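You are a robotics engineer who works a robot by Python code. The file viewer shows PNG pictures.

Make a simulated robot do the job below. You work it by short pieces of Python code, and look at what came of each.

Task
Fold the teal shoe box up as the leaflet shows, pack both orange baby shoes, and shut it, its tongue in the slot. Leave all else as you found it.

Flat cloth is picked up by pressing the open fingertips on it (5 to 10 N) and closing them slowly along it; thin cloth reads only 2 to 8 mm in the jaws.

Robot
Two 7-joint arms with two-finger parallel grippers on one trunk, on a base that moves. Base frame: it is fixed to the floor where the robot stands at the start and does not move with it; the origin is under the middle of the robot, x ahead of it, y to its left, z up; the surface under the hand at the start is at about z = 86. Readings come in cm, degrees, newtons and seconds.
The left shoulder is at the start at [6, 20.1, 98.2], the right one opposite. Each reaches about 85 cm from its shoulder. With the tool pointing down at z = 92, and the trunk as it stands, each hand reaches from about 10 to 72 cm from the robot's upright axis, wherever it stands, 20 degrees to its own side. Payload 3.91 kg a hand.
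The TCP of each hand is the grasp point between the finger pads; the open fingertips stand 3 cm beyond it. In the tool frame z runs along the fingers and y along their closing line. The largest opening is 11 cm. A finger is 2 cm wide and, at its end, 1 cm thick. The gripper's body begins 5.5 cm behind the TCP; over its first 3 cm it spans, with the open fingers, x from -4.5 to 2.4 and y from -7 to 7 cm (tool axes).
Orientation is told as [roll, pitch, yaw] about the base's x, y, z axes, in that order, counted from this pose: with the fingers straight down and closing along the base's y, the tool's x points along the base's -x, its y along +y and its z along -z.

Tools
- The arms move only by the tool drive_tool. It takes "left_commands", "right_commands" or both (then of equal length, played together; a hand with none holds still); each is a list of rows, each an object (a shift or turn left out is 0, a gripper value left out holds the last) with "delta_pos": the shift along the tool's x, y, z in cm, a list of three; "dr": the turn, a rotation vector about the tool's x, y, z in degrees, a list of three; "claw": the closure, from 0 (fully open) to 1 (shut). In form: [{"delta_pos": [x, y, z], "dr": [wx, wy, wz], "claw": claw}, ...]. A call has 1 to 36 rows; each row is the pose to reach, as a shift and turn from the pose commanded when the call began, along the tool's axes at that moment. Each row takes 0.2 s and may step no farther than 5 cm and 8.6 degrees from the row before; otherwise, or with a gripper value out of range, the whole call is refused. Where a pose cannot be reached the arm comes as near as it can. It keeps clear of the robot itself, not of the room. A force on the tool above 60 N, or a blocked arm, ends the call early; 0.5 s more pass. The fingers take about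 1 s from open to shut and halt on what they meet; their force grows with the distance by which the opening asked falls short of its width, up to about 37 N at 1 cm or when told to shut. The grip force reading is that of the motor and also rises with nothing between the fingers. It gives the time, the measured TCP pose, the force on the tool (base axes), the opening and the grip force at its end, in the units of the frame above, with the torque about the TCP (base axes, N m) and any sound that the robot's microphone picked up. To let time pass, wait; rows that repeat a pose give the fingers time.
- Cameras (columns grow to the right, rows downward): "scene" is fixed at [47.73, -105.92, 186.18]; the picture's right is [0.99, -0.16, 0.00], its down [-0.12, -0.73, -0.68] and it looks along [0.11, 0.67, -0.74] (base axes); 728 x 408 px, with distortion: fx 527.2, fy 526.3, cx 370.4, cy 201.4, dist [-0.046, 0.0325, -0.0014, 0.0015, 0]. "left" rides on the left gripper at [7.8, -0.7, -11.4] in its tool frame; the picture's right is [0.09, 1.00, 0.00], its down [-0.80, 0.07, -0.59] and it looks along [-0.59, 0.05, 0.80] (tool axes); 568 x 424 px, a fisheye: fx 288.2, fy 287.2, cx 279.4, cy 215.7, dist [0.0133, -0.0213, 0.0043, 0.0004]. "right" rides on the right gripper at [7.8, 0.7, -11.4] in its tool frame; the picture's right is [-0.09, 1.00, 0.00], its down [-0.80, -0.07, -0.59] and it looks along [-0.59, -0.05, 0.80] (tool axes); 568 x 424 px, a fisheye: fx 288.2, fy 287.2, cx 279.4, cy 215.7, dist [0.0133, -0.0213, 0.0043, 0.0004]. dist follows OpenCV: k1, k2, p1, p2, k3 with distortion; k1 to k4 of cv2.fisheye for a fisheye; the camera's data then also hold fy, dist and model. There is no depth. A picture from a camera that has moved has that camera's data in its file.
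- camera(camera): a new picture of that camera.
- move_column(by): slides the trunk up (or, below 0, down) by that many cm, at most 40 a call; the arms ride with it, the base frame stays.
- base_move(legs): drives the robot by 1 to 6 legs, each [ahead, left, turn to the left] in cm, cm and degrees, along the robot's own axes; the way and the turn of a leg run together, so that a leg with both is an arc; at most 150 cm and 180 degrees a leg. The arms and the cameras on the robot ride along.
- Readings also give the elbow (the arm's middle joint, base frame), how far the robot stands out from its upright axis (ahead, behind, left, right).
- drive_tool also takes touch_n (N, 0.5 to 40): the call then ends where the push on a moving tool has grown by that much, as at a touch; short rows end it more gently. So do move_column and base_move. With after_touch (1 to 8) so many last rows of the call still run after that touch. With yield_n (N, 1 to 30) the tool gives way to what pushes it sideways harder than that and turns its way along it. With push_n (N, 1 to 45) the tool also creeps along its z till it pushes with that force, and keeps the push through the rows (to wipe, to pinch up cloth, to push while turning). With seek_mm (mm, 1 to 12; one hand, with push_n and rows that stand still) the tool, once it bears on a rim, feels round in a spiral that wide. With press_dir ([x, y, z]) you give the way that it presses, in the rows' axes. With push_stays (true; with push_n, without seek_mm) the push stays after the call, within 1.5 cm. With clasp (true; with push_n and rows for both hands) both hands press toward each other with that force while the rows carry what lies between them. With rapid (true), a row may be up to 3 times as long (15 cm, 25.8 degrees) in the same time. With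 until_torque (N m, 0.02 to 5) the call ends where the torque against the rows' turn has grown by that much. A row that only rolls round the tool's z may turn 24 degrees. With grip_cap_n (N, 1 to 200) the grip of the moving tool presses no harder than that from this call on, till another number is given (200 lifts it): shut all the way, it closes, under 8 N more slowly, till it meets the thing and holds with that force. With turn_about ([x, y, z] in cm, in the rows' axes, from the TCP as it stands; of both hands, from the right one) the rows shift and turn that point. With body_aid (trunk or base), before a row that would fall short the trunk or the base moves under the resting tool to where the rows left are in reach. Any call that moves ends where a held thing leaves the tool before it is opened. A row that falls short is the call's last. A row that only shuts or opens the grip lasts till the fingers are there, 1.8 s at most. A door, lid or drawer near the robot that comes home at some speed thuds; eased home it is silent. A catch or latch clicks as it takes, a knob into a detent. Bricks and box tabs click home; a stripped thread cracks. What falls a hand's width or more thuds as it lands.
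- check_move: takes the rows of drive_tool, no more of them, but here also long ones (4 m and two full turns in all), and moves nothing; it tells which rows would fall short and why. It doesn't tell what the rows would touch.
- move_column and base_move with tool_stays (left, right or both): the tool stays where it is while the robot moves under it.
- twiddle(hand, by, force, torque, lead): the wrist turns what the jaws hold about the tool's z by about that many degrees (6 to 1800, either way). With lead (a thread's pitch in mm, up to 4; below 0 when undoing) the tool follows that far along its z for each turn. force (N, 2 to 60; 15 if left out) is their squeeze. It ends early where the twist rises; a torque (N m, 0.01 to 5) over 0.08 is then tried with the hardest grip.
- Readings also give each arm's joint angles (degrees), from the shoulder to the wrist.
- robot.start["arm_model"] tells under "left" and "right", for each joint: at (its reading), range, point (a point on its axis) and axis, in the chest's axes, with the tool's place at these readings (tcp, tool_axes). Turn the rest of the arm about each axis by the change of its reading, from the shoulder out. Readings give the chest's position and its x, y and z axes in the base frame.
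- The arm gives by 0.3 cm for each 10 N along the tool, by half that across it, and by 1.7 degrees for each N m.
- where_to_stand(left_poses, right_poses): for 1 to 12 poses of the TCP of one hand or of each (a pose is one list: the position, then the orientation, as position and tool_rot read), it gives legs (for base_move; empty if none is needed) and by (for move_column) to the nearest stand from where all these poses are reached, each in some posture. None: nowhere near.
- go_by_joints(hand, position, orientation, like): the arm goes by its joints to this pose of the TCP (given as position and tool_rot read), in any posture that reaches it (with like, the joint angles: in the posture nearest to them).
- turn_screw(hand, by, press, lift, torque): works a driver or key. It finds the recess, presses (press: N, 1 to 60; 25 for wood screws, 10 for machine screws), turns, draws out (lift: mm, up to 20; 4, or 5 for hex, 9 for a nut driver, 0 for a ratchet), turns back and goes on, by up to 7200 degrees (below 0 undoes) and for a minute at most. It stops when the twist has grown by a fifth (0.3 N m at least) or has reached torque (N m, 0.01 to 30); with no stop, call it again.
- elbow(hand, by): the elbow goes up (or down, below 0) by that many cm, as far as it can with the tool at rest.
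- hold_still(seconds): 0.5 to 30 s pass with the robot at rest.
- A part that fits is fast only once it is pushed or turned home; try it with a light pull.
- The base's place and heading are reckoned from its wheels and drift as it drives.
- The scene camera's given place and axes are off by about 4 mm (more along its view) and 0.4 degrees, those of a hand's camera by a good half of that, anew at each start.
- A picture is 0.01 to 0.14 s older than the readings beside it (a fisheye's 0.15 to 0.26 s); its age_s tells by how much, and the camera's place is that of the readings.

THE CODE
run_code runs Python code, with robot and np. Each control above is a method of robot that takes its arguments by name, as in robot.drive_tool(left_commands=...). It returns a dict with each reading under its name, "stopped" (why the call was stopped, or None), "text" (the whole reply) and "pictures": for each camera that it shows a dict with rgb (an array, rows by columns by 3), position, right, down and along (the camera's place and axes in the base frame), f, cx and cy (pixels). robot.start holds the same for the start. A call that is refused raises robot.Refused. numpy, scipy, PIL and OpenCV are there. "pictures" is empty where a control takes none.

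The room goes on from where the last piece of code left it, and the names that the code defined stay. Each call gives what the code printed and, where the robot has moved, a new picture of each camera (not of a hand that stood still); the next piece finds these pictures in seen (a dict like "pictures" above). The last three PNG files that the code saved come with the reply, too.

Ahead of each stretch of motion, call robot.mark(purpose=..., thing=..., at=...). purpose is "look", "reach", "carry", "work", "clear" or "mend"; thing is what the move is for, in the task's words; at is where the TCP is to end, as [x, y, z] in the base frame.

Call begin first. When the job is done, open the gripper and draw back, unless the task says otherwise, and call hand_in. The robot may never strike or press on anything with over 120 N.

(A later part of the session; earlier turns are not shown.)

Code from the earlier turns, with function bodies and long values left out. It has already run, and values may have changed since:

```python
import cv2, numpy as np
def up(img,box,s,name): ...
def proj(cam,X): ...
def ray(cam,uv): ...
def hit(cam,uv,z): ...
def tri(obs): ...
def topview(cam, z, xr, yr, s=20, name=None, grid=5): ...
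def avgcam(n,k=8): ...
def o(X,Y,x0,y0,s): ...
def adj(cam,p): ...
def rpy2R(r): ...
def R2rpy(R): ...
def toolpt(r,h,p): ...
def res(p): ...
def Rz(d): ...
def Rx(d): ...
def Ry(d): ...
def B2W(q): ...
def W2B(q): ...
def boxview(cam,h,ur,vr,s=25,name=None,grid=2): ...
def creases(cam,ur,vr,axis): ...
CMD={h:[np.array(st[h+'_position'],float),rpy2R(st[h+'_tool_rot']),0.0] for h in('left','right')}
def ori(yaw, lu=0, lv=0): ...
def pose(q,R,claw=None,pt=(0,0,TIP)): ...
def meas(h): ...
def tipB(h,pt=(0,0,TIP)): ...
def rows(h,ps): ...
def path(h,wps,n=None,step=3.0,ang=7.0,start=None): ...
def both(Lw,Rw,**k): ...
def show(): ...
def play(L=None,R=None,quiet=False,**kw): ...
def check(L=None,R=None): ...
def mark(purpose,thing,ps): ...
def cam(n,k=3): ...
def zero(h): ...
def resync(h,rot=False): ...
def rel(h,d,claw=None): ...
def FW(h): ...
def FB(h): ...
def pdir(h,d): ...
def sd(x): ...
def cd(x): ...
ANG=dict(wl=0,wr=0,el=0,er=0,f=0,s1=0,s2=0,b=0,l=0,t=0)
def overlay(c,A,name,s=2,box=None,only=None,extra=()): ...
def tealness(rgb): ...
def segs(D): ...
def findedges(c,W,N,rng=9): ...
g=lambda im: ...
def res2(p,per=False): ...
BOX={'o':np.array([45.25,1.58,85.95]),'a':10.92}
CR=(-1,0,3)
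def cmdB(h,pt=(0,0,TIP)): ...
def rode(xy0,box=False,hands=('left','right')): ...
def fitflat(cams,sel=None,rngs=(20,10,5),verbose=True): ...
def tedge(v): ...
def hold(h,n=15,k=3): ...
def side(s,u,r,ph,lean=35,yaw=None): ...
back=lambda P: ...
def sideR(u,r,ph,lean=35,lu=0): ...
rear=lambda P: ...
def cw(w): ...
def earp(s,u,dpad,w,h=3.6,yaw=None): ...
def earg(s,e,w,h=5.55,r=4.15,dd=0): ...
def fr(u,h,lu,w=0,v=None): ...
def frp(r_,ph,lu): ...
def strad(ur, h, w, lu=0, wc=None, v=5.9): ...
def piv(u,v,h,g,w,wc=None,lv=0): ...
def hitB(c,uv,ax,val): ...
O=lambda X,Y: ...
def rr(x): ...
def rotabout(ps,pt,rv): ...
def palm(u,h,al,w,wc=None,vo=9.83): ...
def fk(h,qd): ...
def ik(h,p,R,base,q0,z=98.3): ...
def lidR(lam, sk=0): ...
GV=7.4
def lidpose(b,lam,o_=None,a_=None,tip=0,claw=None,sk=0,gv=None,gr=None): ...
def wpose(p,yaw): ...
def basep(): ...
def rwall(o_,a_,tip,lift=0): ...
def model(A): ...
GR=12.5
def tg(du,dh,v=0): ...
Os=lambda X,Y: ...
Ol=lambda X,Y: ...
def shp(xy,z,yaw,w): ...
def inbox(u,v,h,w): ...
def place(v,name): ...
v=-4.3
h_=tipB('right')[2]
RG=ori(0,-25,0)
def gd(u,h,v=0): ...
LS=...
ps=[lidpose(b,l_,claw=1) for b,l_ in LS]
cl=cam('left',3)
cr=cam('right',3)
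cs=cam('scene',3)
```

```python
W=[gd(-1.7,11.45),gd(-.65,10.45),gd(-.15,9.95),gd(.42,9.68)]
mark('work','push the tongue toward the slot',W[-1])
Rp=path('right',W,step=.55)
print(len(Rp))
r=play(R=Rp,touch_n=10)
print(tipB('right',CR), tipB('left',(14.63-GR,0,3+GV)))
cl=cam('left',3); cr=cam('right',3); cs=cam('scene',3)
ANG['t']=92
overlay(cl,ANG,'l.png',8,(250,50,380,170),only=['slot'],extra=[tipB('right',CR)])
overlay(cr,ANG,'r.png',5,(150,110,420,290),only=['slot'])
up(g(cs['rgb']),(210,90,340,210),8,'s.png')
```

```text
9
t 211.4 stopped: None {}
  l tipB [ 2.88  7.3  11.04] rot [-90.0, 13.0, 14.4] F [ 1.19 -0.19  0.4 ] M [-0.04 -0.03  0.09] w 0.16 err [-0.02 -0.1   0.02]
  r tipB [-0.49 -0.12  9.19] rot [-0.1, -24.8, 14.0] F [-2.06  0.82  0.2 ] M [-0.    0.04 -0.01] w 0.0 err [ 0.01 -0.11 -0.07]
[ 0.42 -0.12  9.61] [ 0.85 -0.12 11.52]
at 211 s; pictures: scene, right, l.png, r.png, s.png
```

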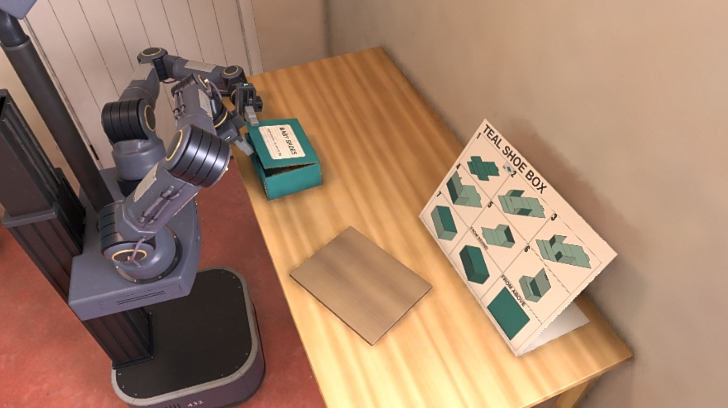

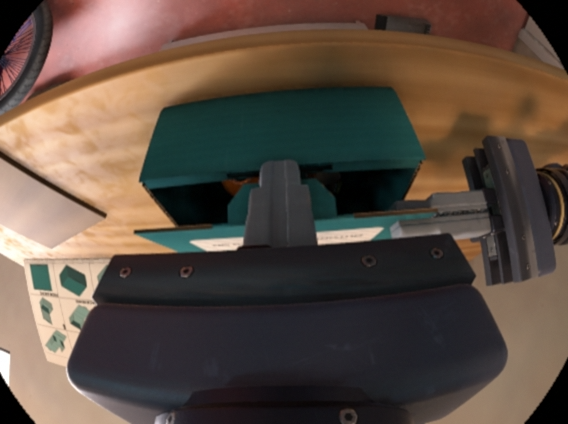

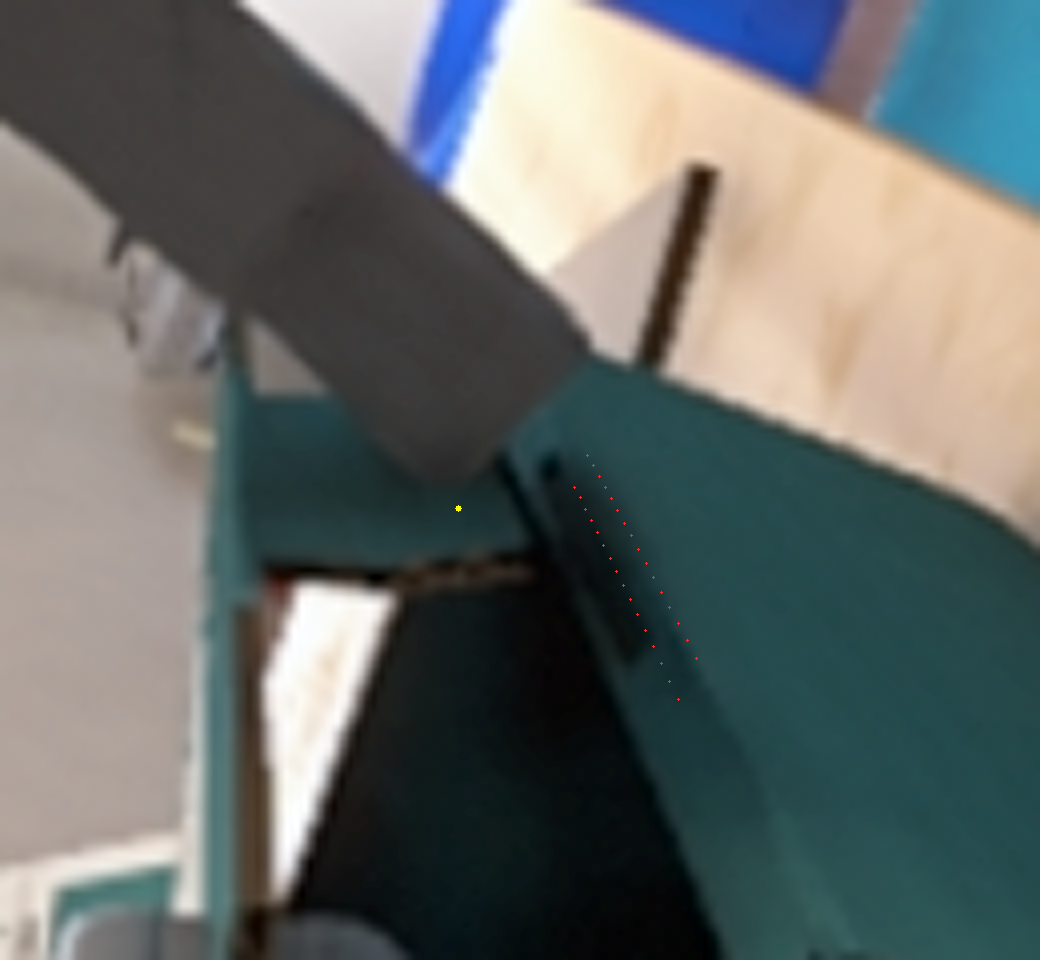

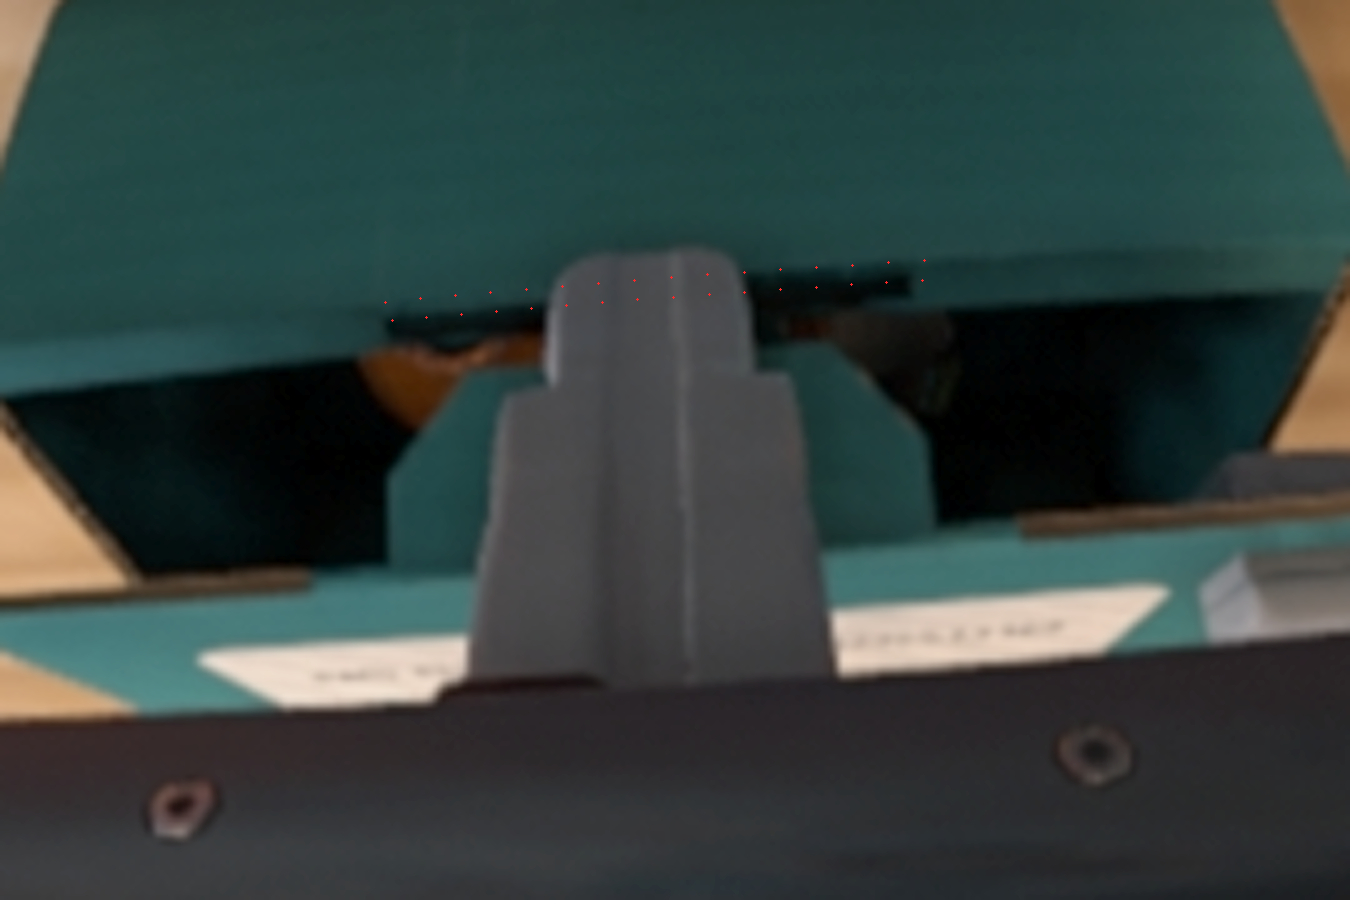

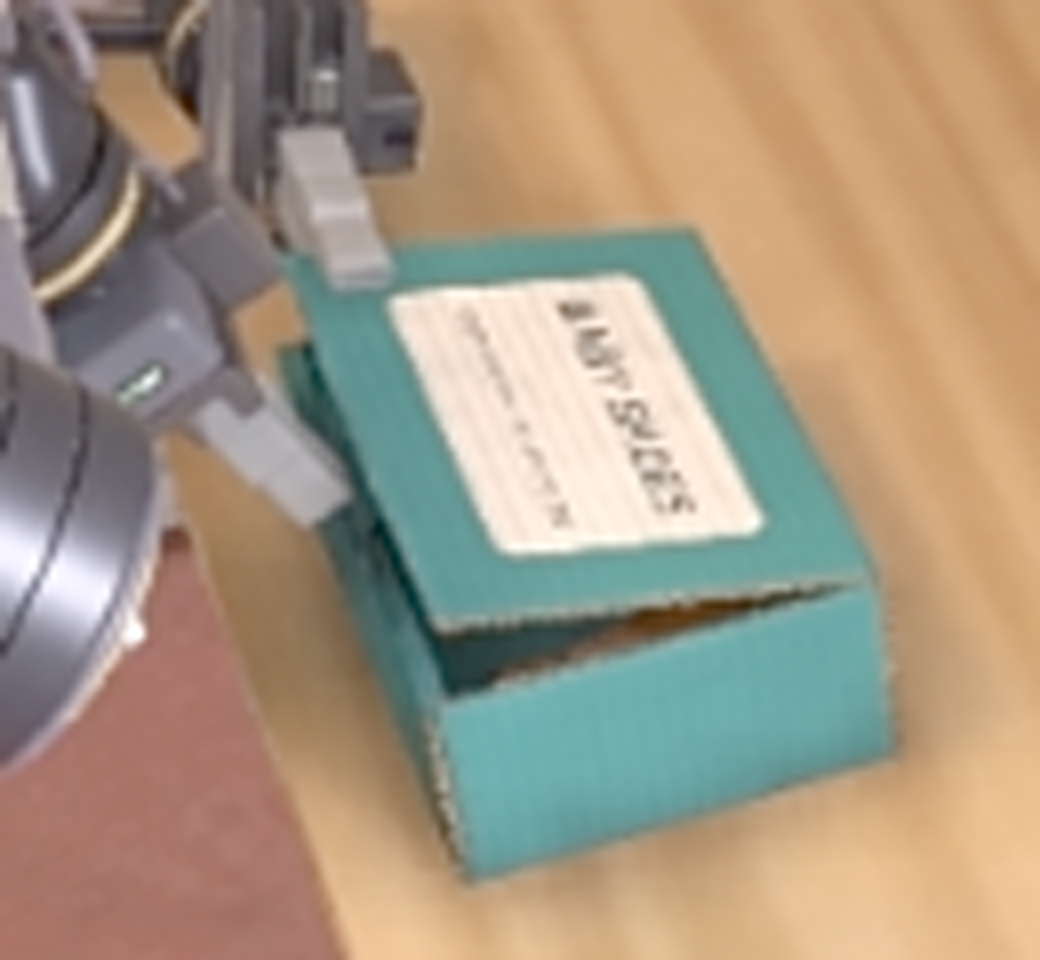

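```python
cl=cam('left',8); cr=cam('right',8)
def gg(img,gm=.6,k=1.5): return (255*np.clip(img/255.*k,0,1)**gm).astype(np.uint8)
up(gg(cl['rgb']),(270,90,350,150),16,'l.png')
up(gg(cr['rgb']),(215,150,350,230),10,'r.png')
print(W2B(cl['position']),W2B(cr['position']))
```

```text
[-4.9  21.71 13.58] [-13.73   0.62  19.02]
at 211 s; pictures: l.png, r.png
```

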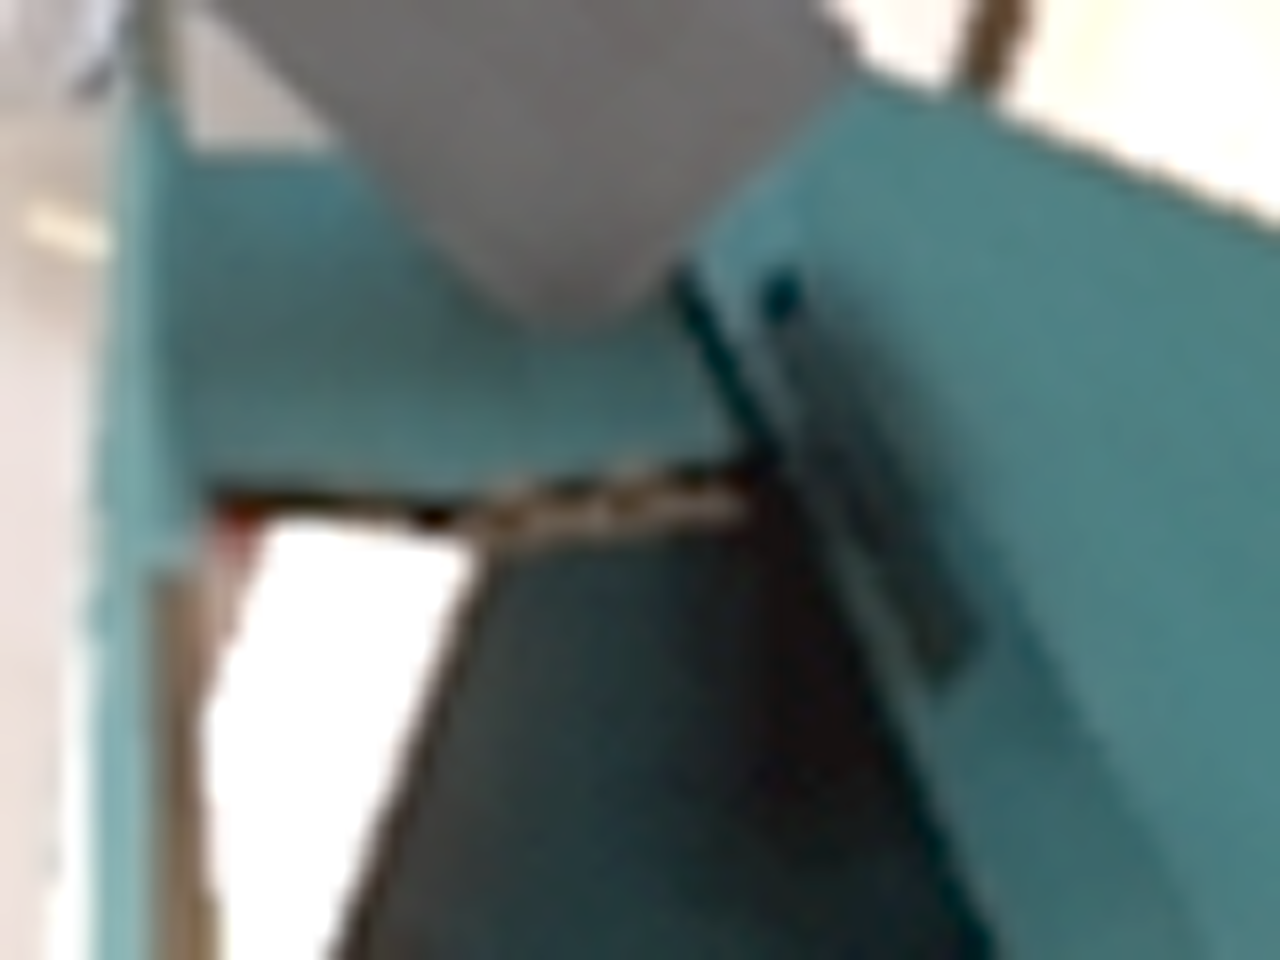

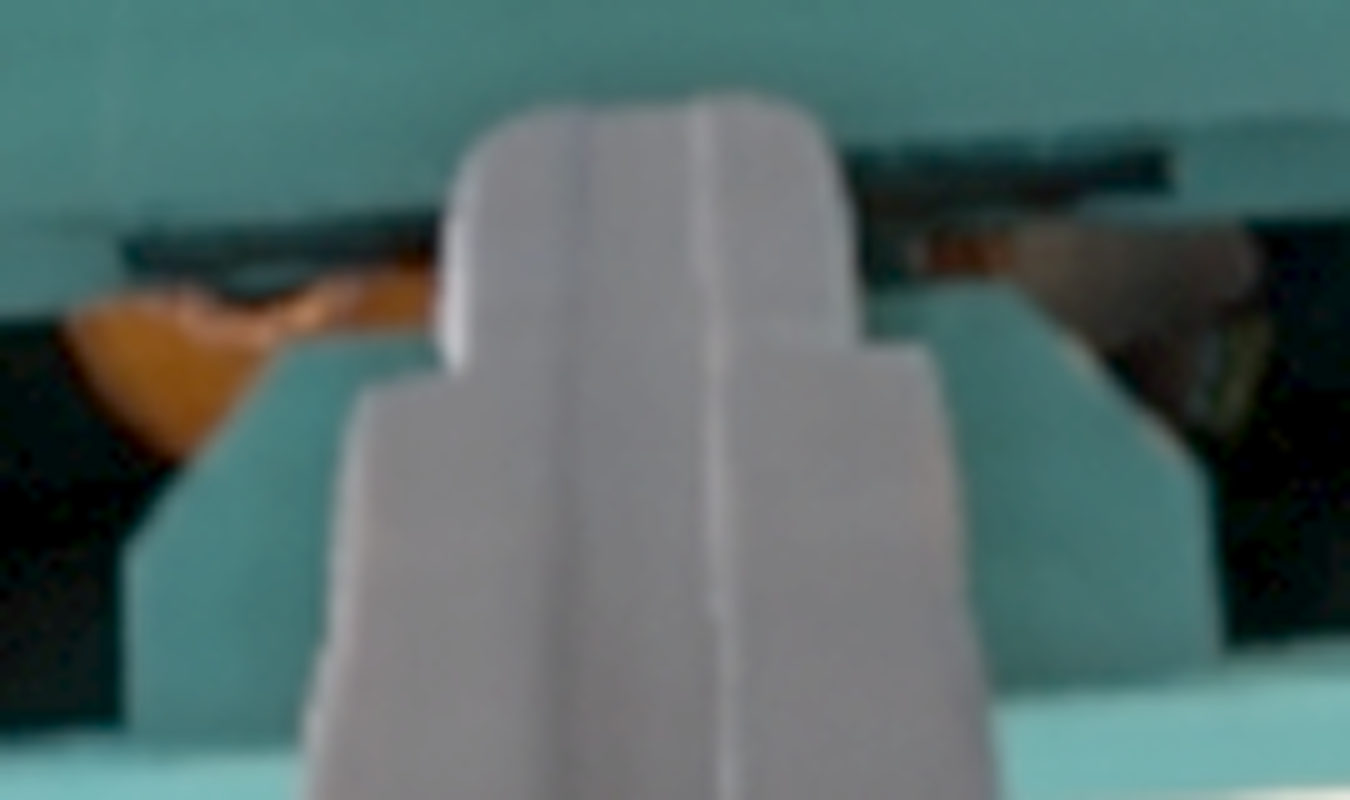

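```python
Lp=lambda x,y:np.array([270+(x+.5)/16-.5,90+(y+.5)/16-.5])
Rp_=lambda x,y:np.array([215+(x+.5)/10-.5,150+(y+.5)/10-.5])
P={'tip L outer':((745,450),(1012,282)),'tongue root L':((210,490),(1222,655)),'chamfer L':((455,505),(1205,475)),
   'slot L inner':((942,700),(1174,190)),'slot L outer':((985,635),(1168,140)),'slot R inner':((760,300),(125,278)),'slot R outer':((795,262),(120,236)),
   'root R':((185,155),(128,748))}
for k,(a,b) in P.items():
    X,e=tri([(cl,Lp(*a)),(cr,Rp_(*b))]); print(k,W2B(X).round(2),e)
print('tip R from right cam at u', hitB(cr,Rp_(288,345),2,9.05).round(2))
print('tip far from left', hitB(cl,Lp(668,290),2,9.05).round(2))
print('strip edges (right cam) at h=8.15', [hitB(cr,Rp_(*p),2,8.15).round(2) for p in [(1250,120),(1250,220),(50,218),(50,318)]])
```

```text
tip L outer [-0.04  2.05  9.22] [array([ 0.8, -0.2]), array([0., 1.])]
tongue root L [ 0.6   3.04 11.47] [array([ 1.2, -0.2]), array([0.2, 1.4])]
chamfer L [ 0.32  3.05 10.47] [array([ 1.5, -0.4]), array([0.1, 1.8])]
slot L inner [0.44 3.17 8.26] [array([ 0.9, -0.3]), array([0. , 1.1])]
slot L outer [0.1  3.13 8.17] [array([ 1.3, -0.4]), array([0. , 1.5])]
slot R inner [ 0.46 -3.38  8.28] [array([ 0.4, -0.2]), array([0. , 0.7])]
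slot R outer [ 0.18 -3.35  8.17] [array([ 0.5, -0.2]), array([0. , 0.8])]
root R [ 0.65 -3.22 11.54] [array([ 0.7, -0.2]), array([0.1, 1.1])]
tip R from right cam at u [ 0.19 -2.26  9.05]
tip far from left [ 0.33 -2.15  9.05]
strip edges (right cam) at h=8.15 [array([-0.18,  3.61,  8.15]), array([0.84, 3.71, 8.15]), array([-0.12, -3.73,  8.15]), array([ 0.91, -4.  ,  8.15])]
at 211 s; pictures: none, as the robot has not moved
```

```python
Lw=[lidpose(89.5,l,claw=1) for l in (168.3,169.3,170.3)]
Rw=[gd(.45,9.43),gd(.48,9.18),gd(.51,8.95)]
mark('work','lower the lid, tongue to the slot',Lw[-1])
r=play(L=Lw,R=Rw,touch_n=6)
print(tipB('right',CR), tipB('left',(14.63-GR,0,3+GV)))
cl=cam('left',8); cr=cam('right',8)
up(gg(cl['rgb']),(270,90,350,150),16,'l.png')
up(gg(cr['rgb']),(215,150,350,230),10,'r.png')
```

```text
t 212.3 stopped: None {}
  l tipB [ 2.99  7.26 10.52] rot [-90.0, 10.0, 14.3] F [ 1.77 -1.16 -0.9 ] M [-0.02  0.11  0.09] w 0.16 err [ 0.22 -0.14  0.14]
  r tipB [-0.37 -0.13  8.65] rot [-0.1, -24.8, 14.0] F [-2.04  0.51  0.2 ] M [-0.    0.03 -0.01] w 0.0 err [ 0.03 -0.13  0.12]
[ 0.54 -0.13  9.07] [ 0.93 -0.15 10.89]
at 212 s; pictures: scene, right, left, l.png, r.png
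```

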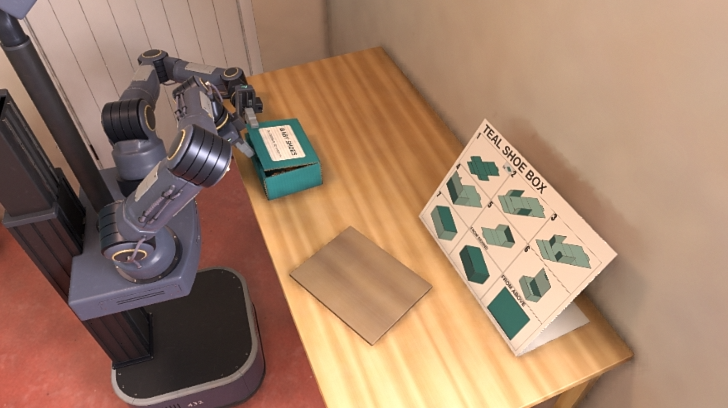

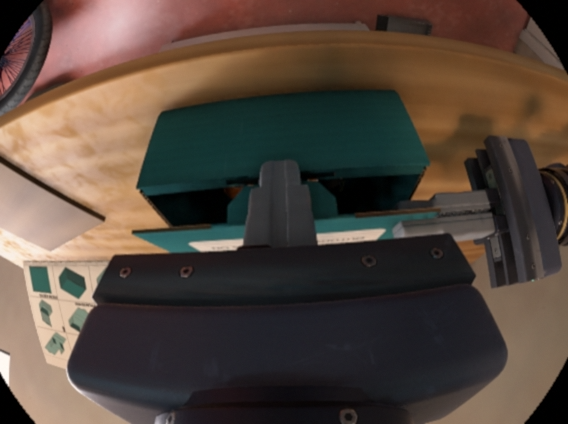

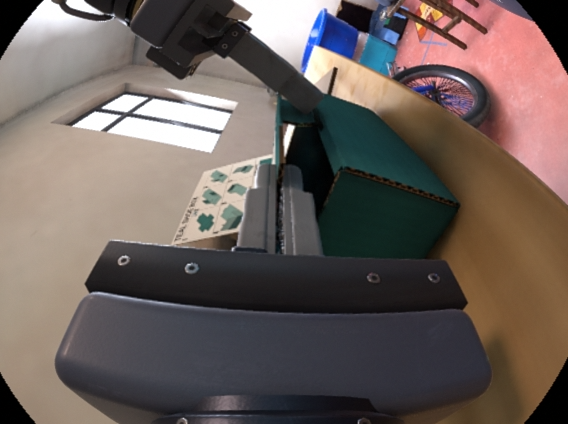

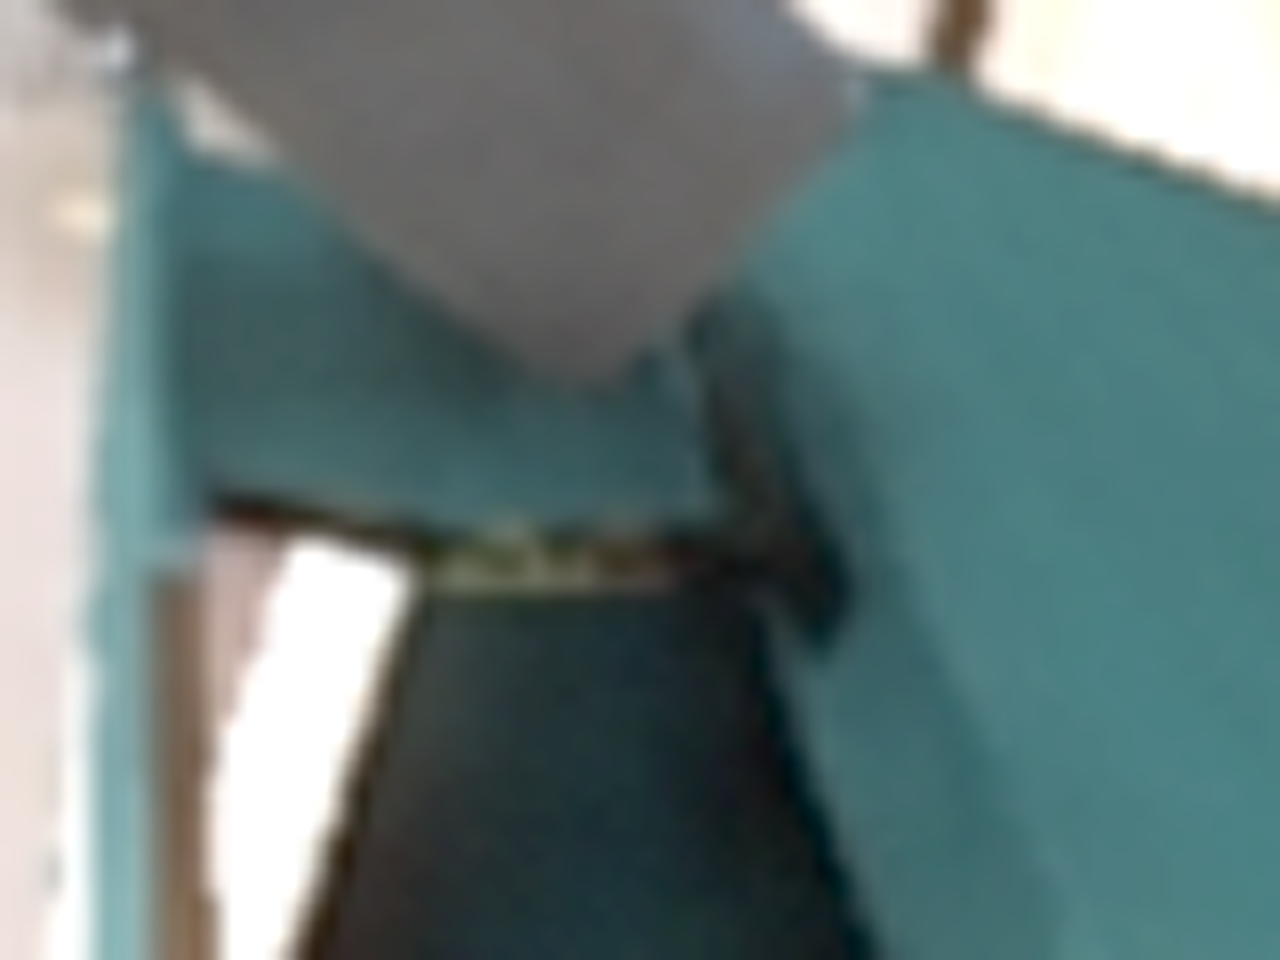

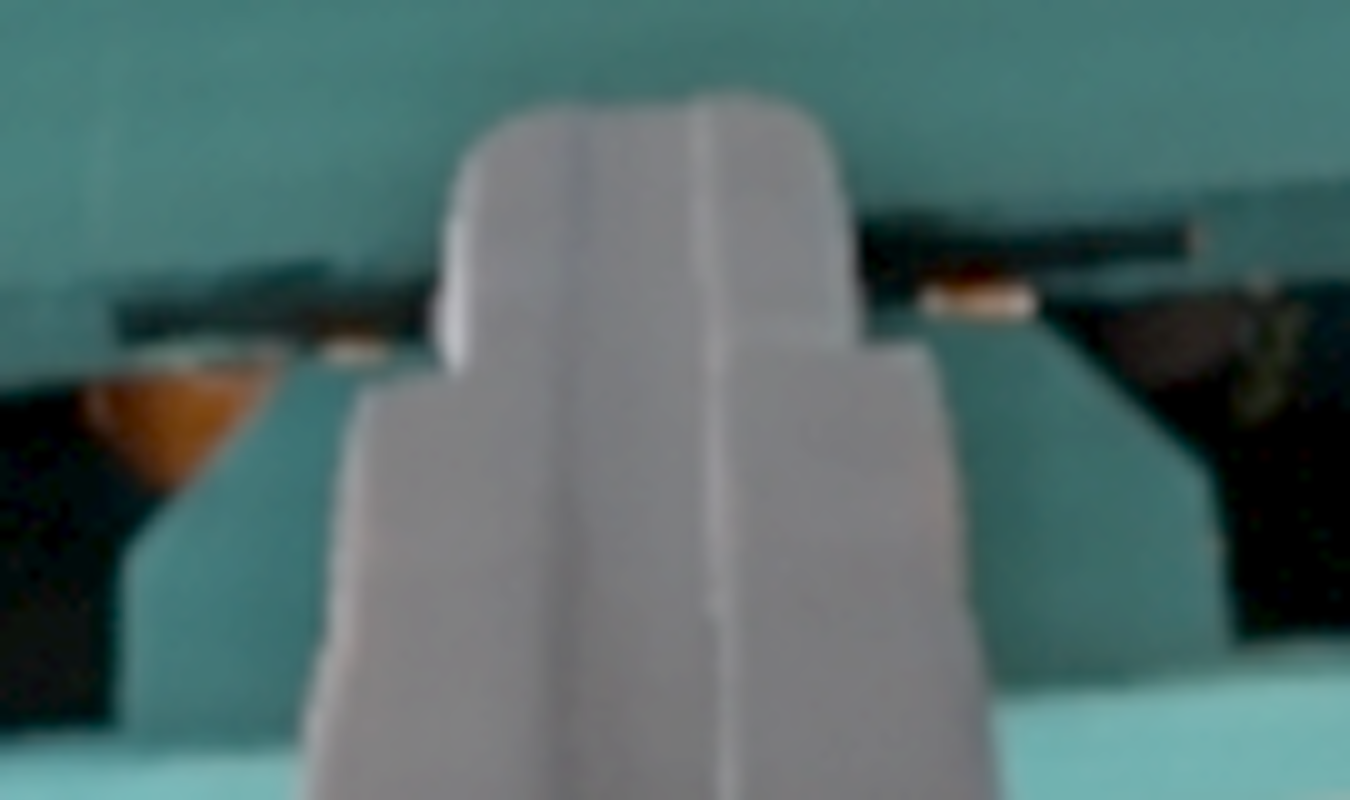

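```python
P={'tip L outer':((720,525),(1036,316)),'tongue root L':((212,487),(1235,648)),'chamfer L':((430,530),(1213,480)),
   'slot L inner':((820,662),(1200,255)),'slot L outer':((852,590),(1194,210)),'slot R inner':((682,325),(120,345)),
   'root R':((192,152),(120,740))}
for k,(a,b) in P.items():
    X,e=tri([(cl,Lp(*a)),(cr,Rp_(*b))]); print(k,W2B(X).round(2),e,' left only',hitB(cl,Lp(*a),1,W2B(X)[1]).round(2))
print('tip L inner',hitB(cl,Lp(720,580),1,2.1).round(2))
```

```text
tip L outer [0.3  2.09 8.51] [array([ 1. , -0.3]), array([0.1, 1.3])]  left only [0.34 2.09 8.57]
tongue root L [ 0.46  2.99 10.77] [array([ 1.4, -0.3]), array([0.2, 1.8])]  left only [ 0.5   2.99 10.86]
chamfer L [0.36 2.99 9.79] [array([ 2.3, -0.6]), array([0.3, 2.8])]  left only [0.45 2.99 9.93]
slot L inner [0.44 3.14 8.09] [array([ 1.7, -0.5]), array([0.1, 2. ])]  left only [0.51 3.14 8.19]
slot L outer [0.09 3.09 8.03] [array([ 2. , -0.7]), array([0.1, 2.4])]  left only [0.18 3.09 8.15]
slot R inner [ 0.77 -3.56  7.89] [array([ 0.9, -0.3]), array([0.1, 1.4])]  left only [ 0.83 -3.56  7.97]
root R [ 0.51 -3.32 10.82] [array([ 0.7, -0.1]), array([0.1, 1.1])]  left only [ 0.54 -3.32 10.88]
tip L inner [0.58 2.1  8.49]
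at 212 s; pictures: none, as the robot has not moved
```

```python
Lw=[lidpose(89.5,l,claw=1) for l in (171.0,171.7,172.4,173.1,173.8)]
Rw=[gd(.44,8.85),gd(.40,8.8),gd(.38,8.8),gd(.36,8.8),gd(.33,8.8)]
mark('work','lower the lid, tongue into the slot',Lw[-1])
r=play(L=Lw,R=Rw,touch_n=7)
print(tipB('right',CR), tipB('left',(14.63-GR,0,3+GV)))
cl=cam('left',8); cr=cam('right',8); cs=cam('scene',4)
up(gg(cl['rgb']),(260,80,360,160),12,'l.png')
up(gg(cr['rgb']),(215,150,350,230),10,'r.png')
up(g(cs['rgb']),(210,90,340,210),8,'s.png')
```

```text
t 213.5 stopped: stopped in row 3 (left hand): the force on the tool changed by as much as was asked; the commanded pose now lies on the row's line, as far along as the tool got {'stopped in row 3 (left hand)': "the force on the tool changed by as much as was asked; the commanded pose now lies on the row's line, as far along as the tool got"}
  l tipB [ 2.67  7.16 10.4 ] rot [-90.1, 9.2, 14.4] F [ 0.39 -0.1  -1.3 ] M [0.07 0.13 0.11] w 0.16 err [ 0.01 -0.   -0.02]
  r tipB [-0.58 -0.03  8.44] rot [-0.1, -24.8, 14.0] F [-1.63  0.1   0.  ] M [-0.    0.06 -0.02] w 0.0 err [-0.03  0.    0.01]
[ 0.33 -0.03  8.86] [ 0.62 -0.25 10.75]
at 214 s; pictures: scene, l.png, r.png, s.png
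```

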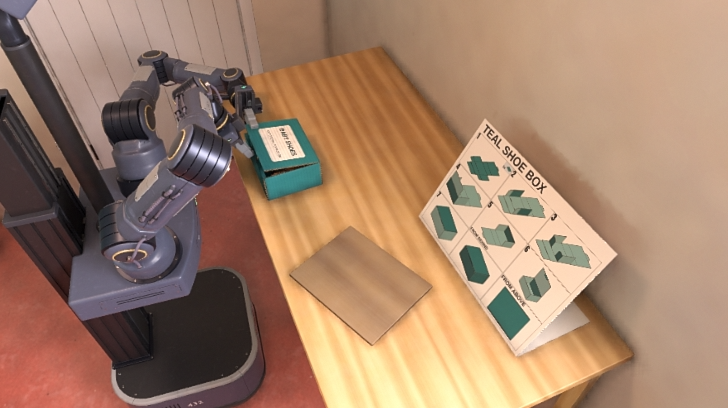

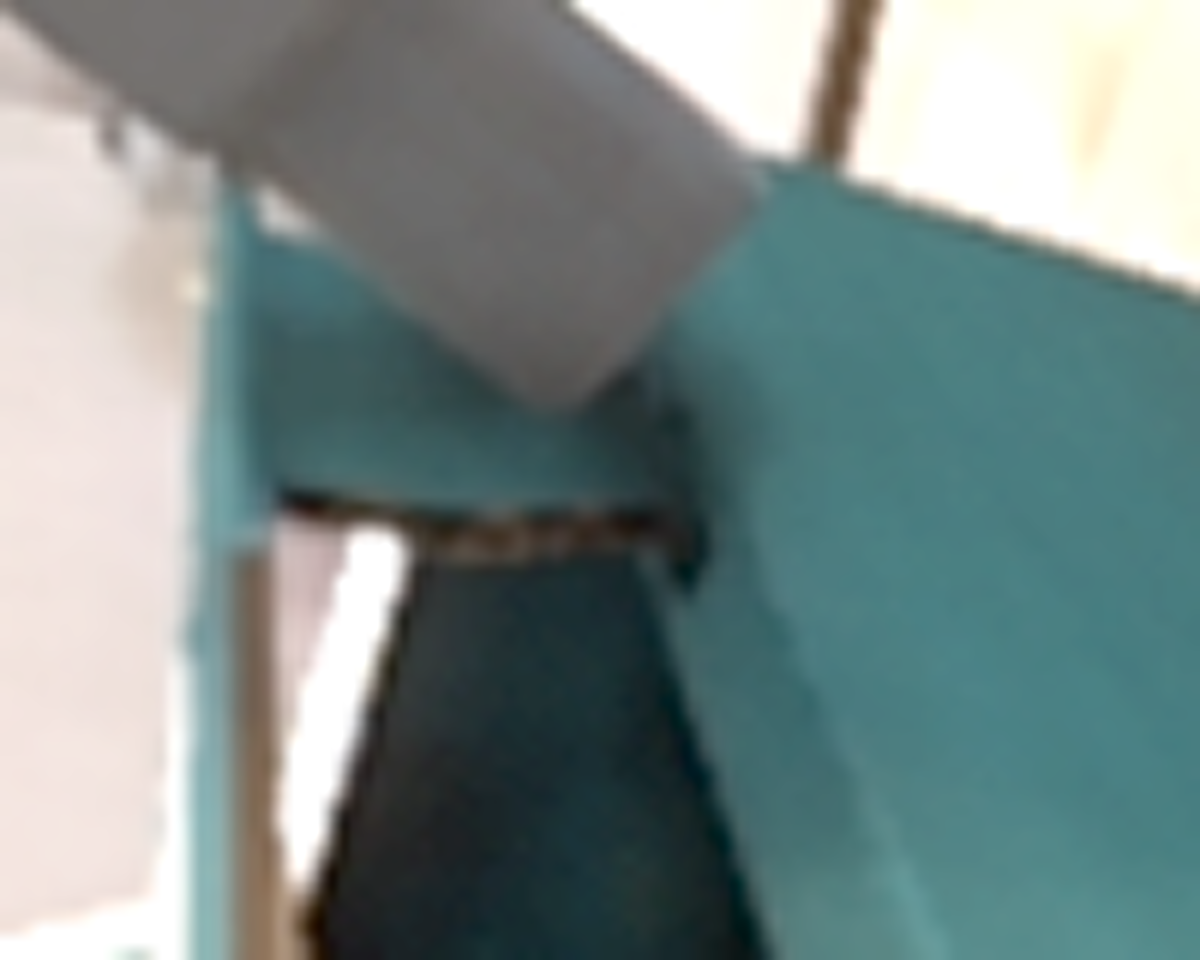

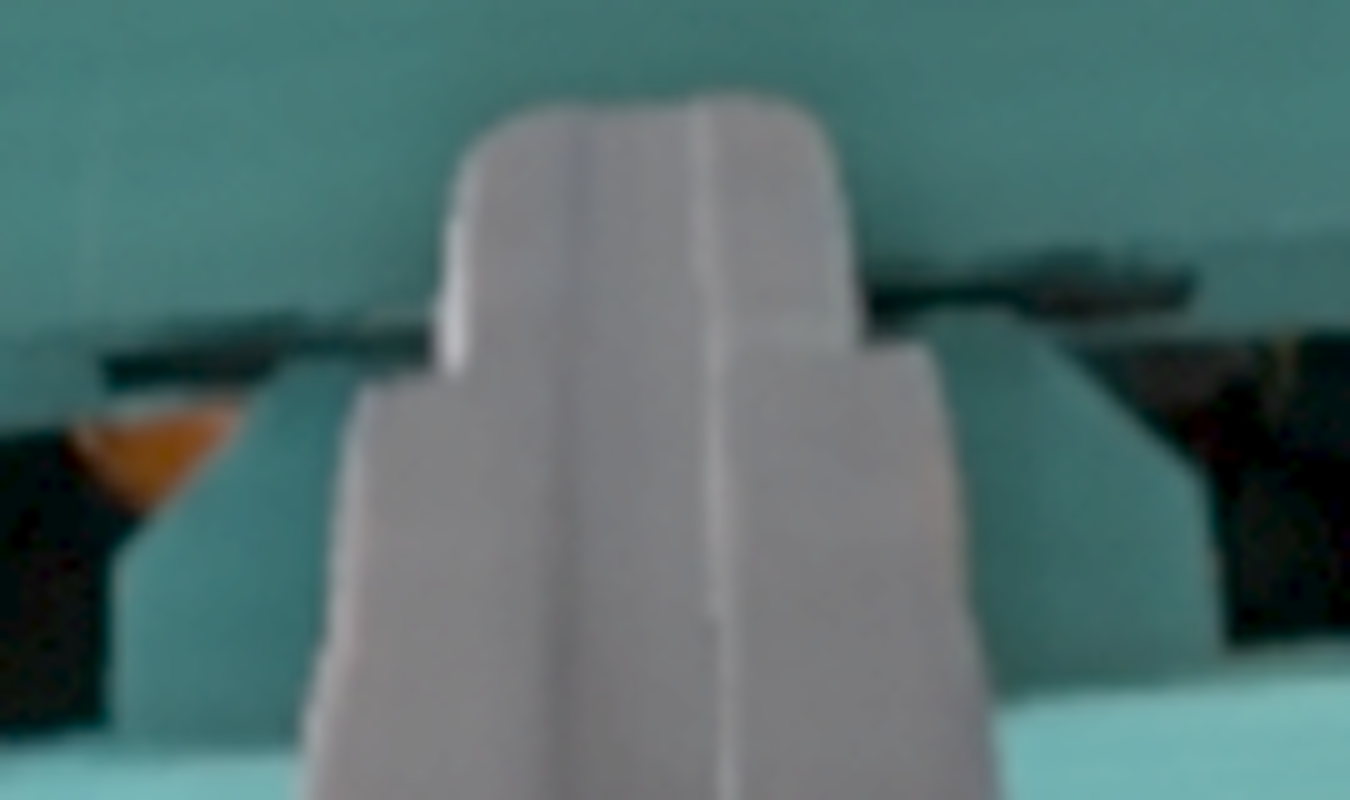

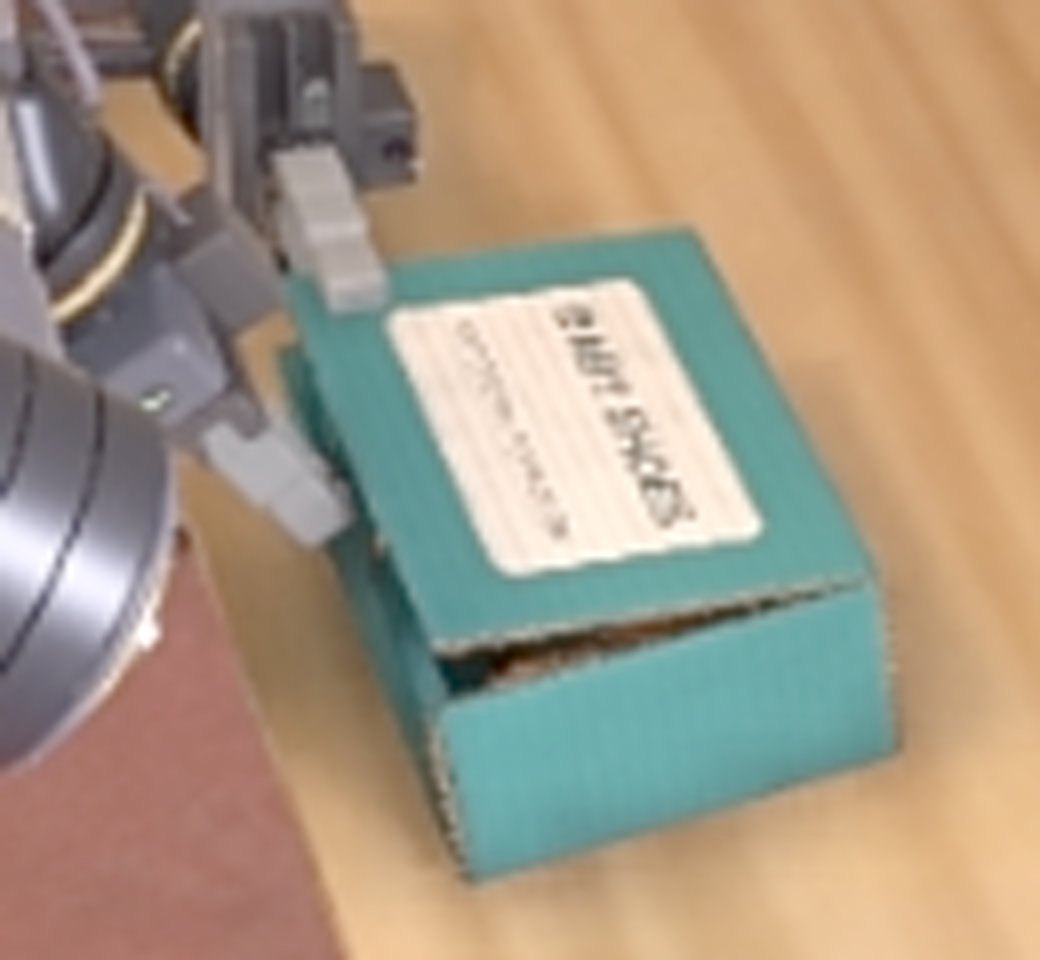

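```python
print(r['text'])
cl=cam('left',16); cr=cam('right',16)
Lq=lambda x,y:np.array([260+(x+.5)/12-.5,80+(y+.5)/12-.5])
P={'tip L outer':((662,505),(1022,312)),'tongue root L':((280,487),(1225,648)),'chamfer L':((440,515),(1205,480)),
   'slot L inner':((690,600),(1195,315)),'slot L outer':((708,540),(1192,268)),
   'root R':((265,232),(110,740))}
for k,(a,b) in P.items():
    X,e=tri([(cl,Lq(*a)),(cr,Rp_(*b))]); print(k,W2B(X).round(2),e,' left only',hitB(cl,Lq(*a),1,W2B(X)[1]).round(2))
print('tip L inner',hitB(cl,Lq(662,548),1,2.05).round(2))
up(gg(cl['rgb'],.7,2.5),(295,105,335,145),24,'l.png')
```

```text
time_s: 213.5
left_position: [33.11, 10.5, 96.34]
left_tool_rot: [-90.1, 9.2, 14.4]
left_wrist_force: [0.4, 0.0, -1.3]
left_moment: [0.04, 0.14, 0.11]
left_grip_width: 0.16
left_grip_force: 36.9
left_joint angles: [78.9, 78.5, 87.3, 121.1, -12.1, 42.4, 16.7]
left_elbow: [1.98, 47.3, 93.19]
right_position: [31.22, -0.47, 97.11]
right_tool_rot: [-0.1, -24.8, 14.0]
right_wrist_force: [-1.6, -0.3, 0.0]
right_moment: [-0.02, 0.06, -0.02]
right_grip_width: 0.0
right_grip_force: 28.3
right_joint angles: [1.6, 38.0, 70.2, 118.5, -69.2, 75.9, 92.8]
right_elbow: [28.44, -32.79, 123.2]
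left joints allow a turn about the tool's z of: [230.0, -220.0]
right joints allow a turn about the tool's z of: [90.0, -270.0]
trunk travel left (down, up): [-42.9, 16.1]
robot x, y, heading: [-2.86, -6.75, 8.2]
stands out: [41.9, 28.7, 60.5, 36.0]
chest position: [-2.53, -6.77, 98.45]
chest axes: [[0.9895, 0.1446, -0.0015], [-0.1446, 0.9895, -0.0009], [0.0013, 0.0011, 1.0]]
stopped in row 3 (left hand): the force on the tool changed by as much as was asked; the commanded pose now lies on the row's line, as far along as the tool got
tip L outer [0.14 2.21 8.41] [array([ 1.2, -0.4]), array([0.1, 1.5])]  left only [0.19 2.21 8.48]
tongue root L [ 0.33  3.14 10.65] [array([ 1.3, -0.3]), array([0.2, 1.5])]  left only [ 0.37  3.14 10.72]
chamfer L [0.22 3.15 9.69] [array([ 2.4, -0.7]), array([0.3, 2.8])]  left only [0.31 3.15 9.83]
slot L inner [0.35 3.28 8.33] [array([ 0.9, -0.3]), array([0.1, 1. ])]  left only [0.39 3.28 8.38]
slot L outer [-0.02  3.23  8.3 ] [array([ 1.4, -0.5]), array([0.1, 1.7])]  left only [0.03 3.23 8.38]
root R [ 0.38 -3.17 10.7 ] [array([ 0.8, -0.2]), array([0.1, 1.2])]  left only [ 0.42 -3.17 10.76]
tip L inner [0.5  2.05 8.37]
at 214 s; pictures: l.png
```

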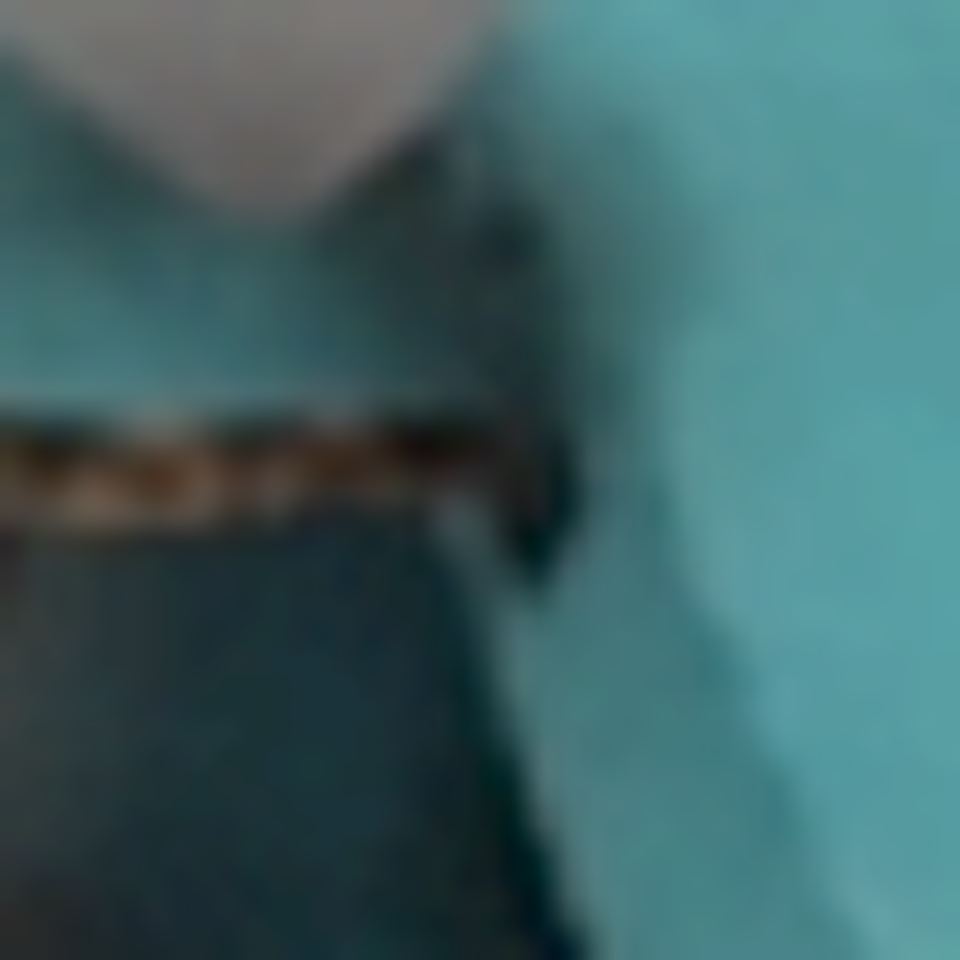

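```python
L0=[x if not hasattr(x,'copy') else x.copy() for x in CMD['left']]; lam0=170.9
def lidrel(d,dv=0,claw=1):
    a=lidpose(89.5,lam0); b=lidpose(89.5,lam0+d)
    return [L0[0]+b[0]-a[0]+Rz(BOX['a'])@np.array([0,dv,0]), b[1]@a[1].T@L0[1], claw]
Lw=[lidrel(d,dv) for d,dv in ((0,0),(.3,.03),(.6,.06),(.9,.08),(1.2,.1),(1.7,.1),(2.4,.1),(3.2,.1))]
Rw=[rel('right',(du,0,0),1) for du in (-.07,-.11,-.14,-.17,-.2,-.23,-.27,-.3)]
mark('work','lower the lid, tongue into the slot',Lw[-1])
r=play(L=Lw,R=Rw,touch_n=9)
print(tipB('right',CR), tipB('left',(14.63-GR,0,3+GV)))
cl=cam('left',8); cr=cam('right',8); cs=cam('scene',4)
up(gg(cl['rgb']),(250,70,380,220),7,'l.png')
up(gg(cr['rgb']),(215,150,350,230),10,'r.png')
up(g(cs['rgb']),(210,90,340,210),8,'s.png')
```

```text
t 215.7 stopped: stopped in row 8 (left hand): the force on the tool changed by as much as was asked; the commanded pose now lies on the row's line, as far along as the tool got {'stopped in row 8 (left hand)': "the force on the tool changed by as much as was asked; the commanded pose now lies on the row's line, as far along as the tool got"}
  l tipB [ 2.78  7.41 10.21] rot [-90.0, 7.0, 14.3] F [ 1.07 -0.68 -0.4 ] M [0.09 0.07 0.02] w 0.16 err [ 0.02 -0.02 -0.01]
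  r tipB [-0.82 -0.09  8.46] rot [-0.1, -25.0, 14.0] F [-0.15  0.24 -0.3 ] M [ 0.01 -0.   -0.06] w 0.0 err [0. 0. 0.]
[ 0.09 -0.09  8.88] [ 0.7   0.   10.47]
at 216 s; pictures: scene, l.png, r.png, s.png
```

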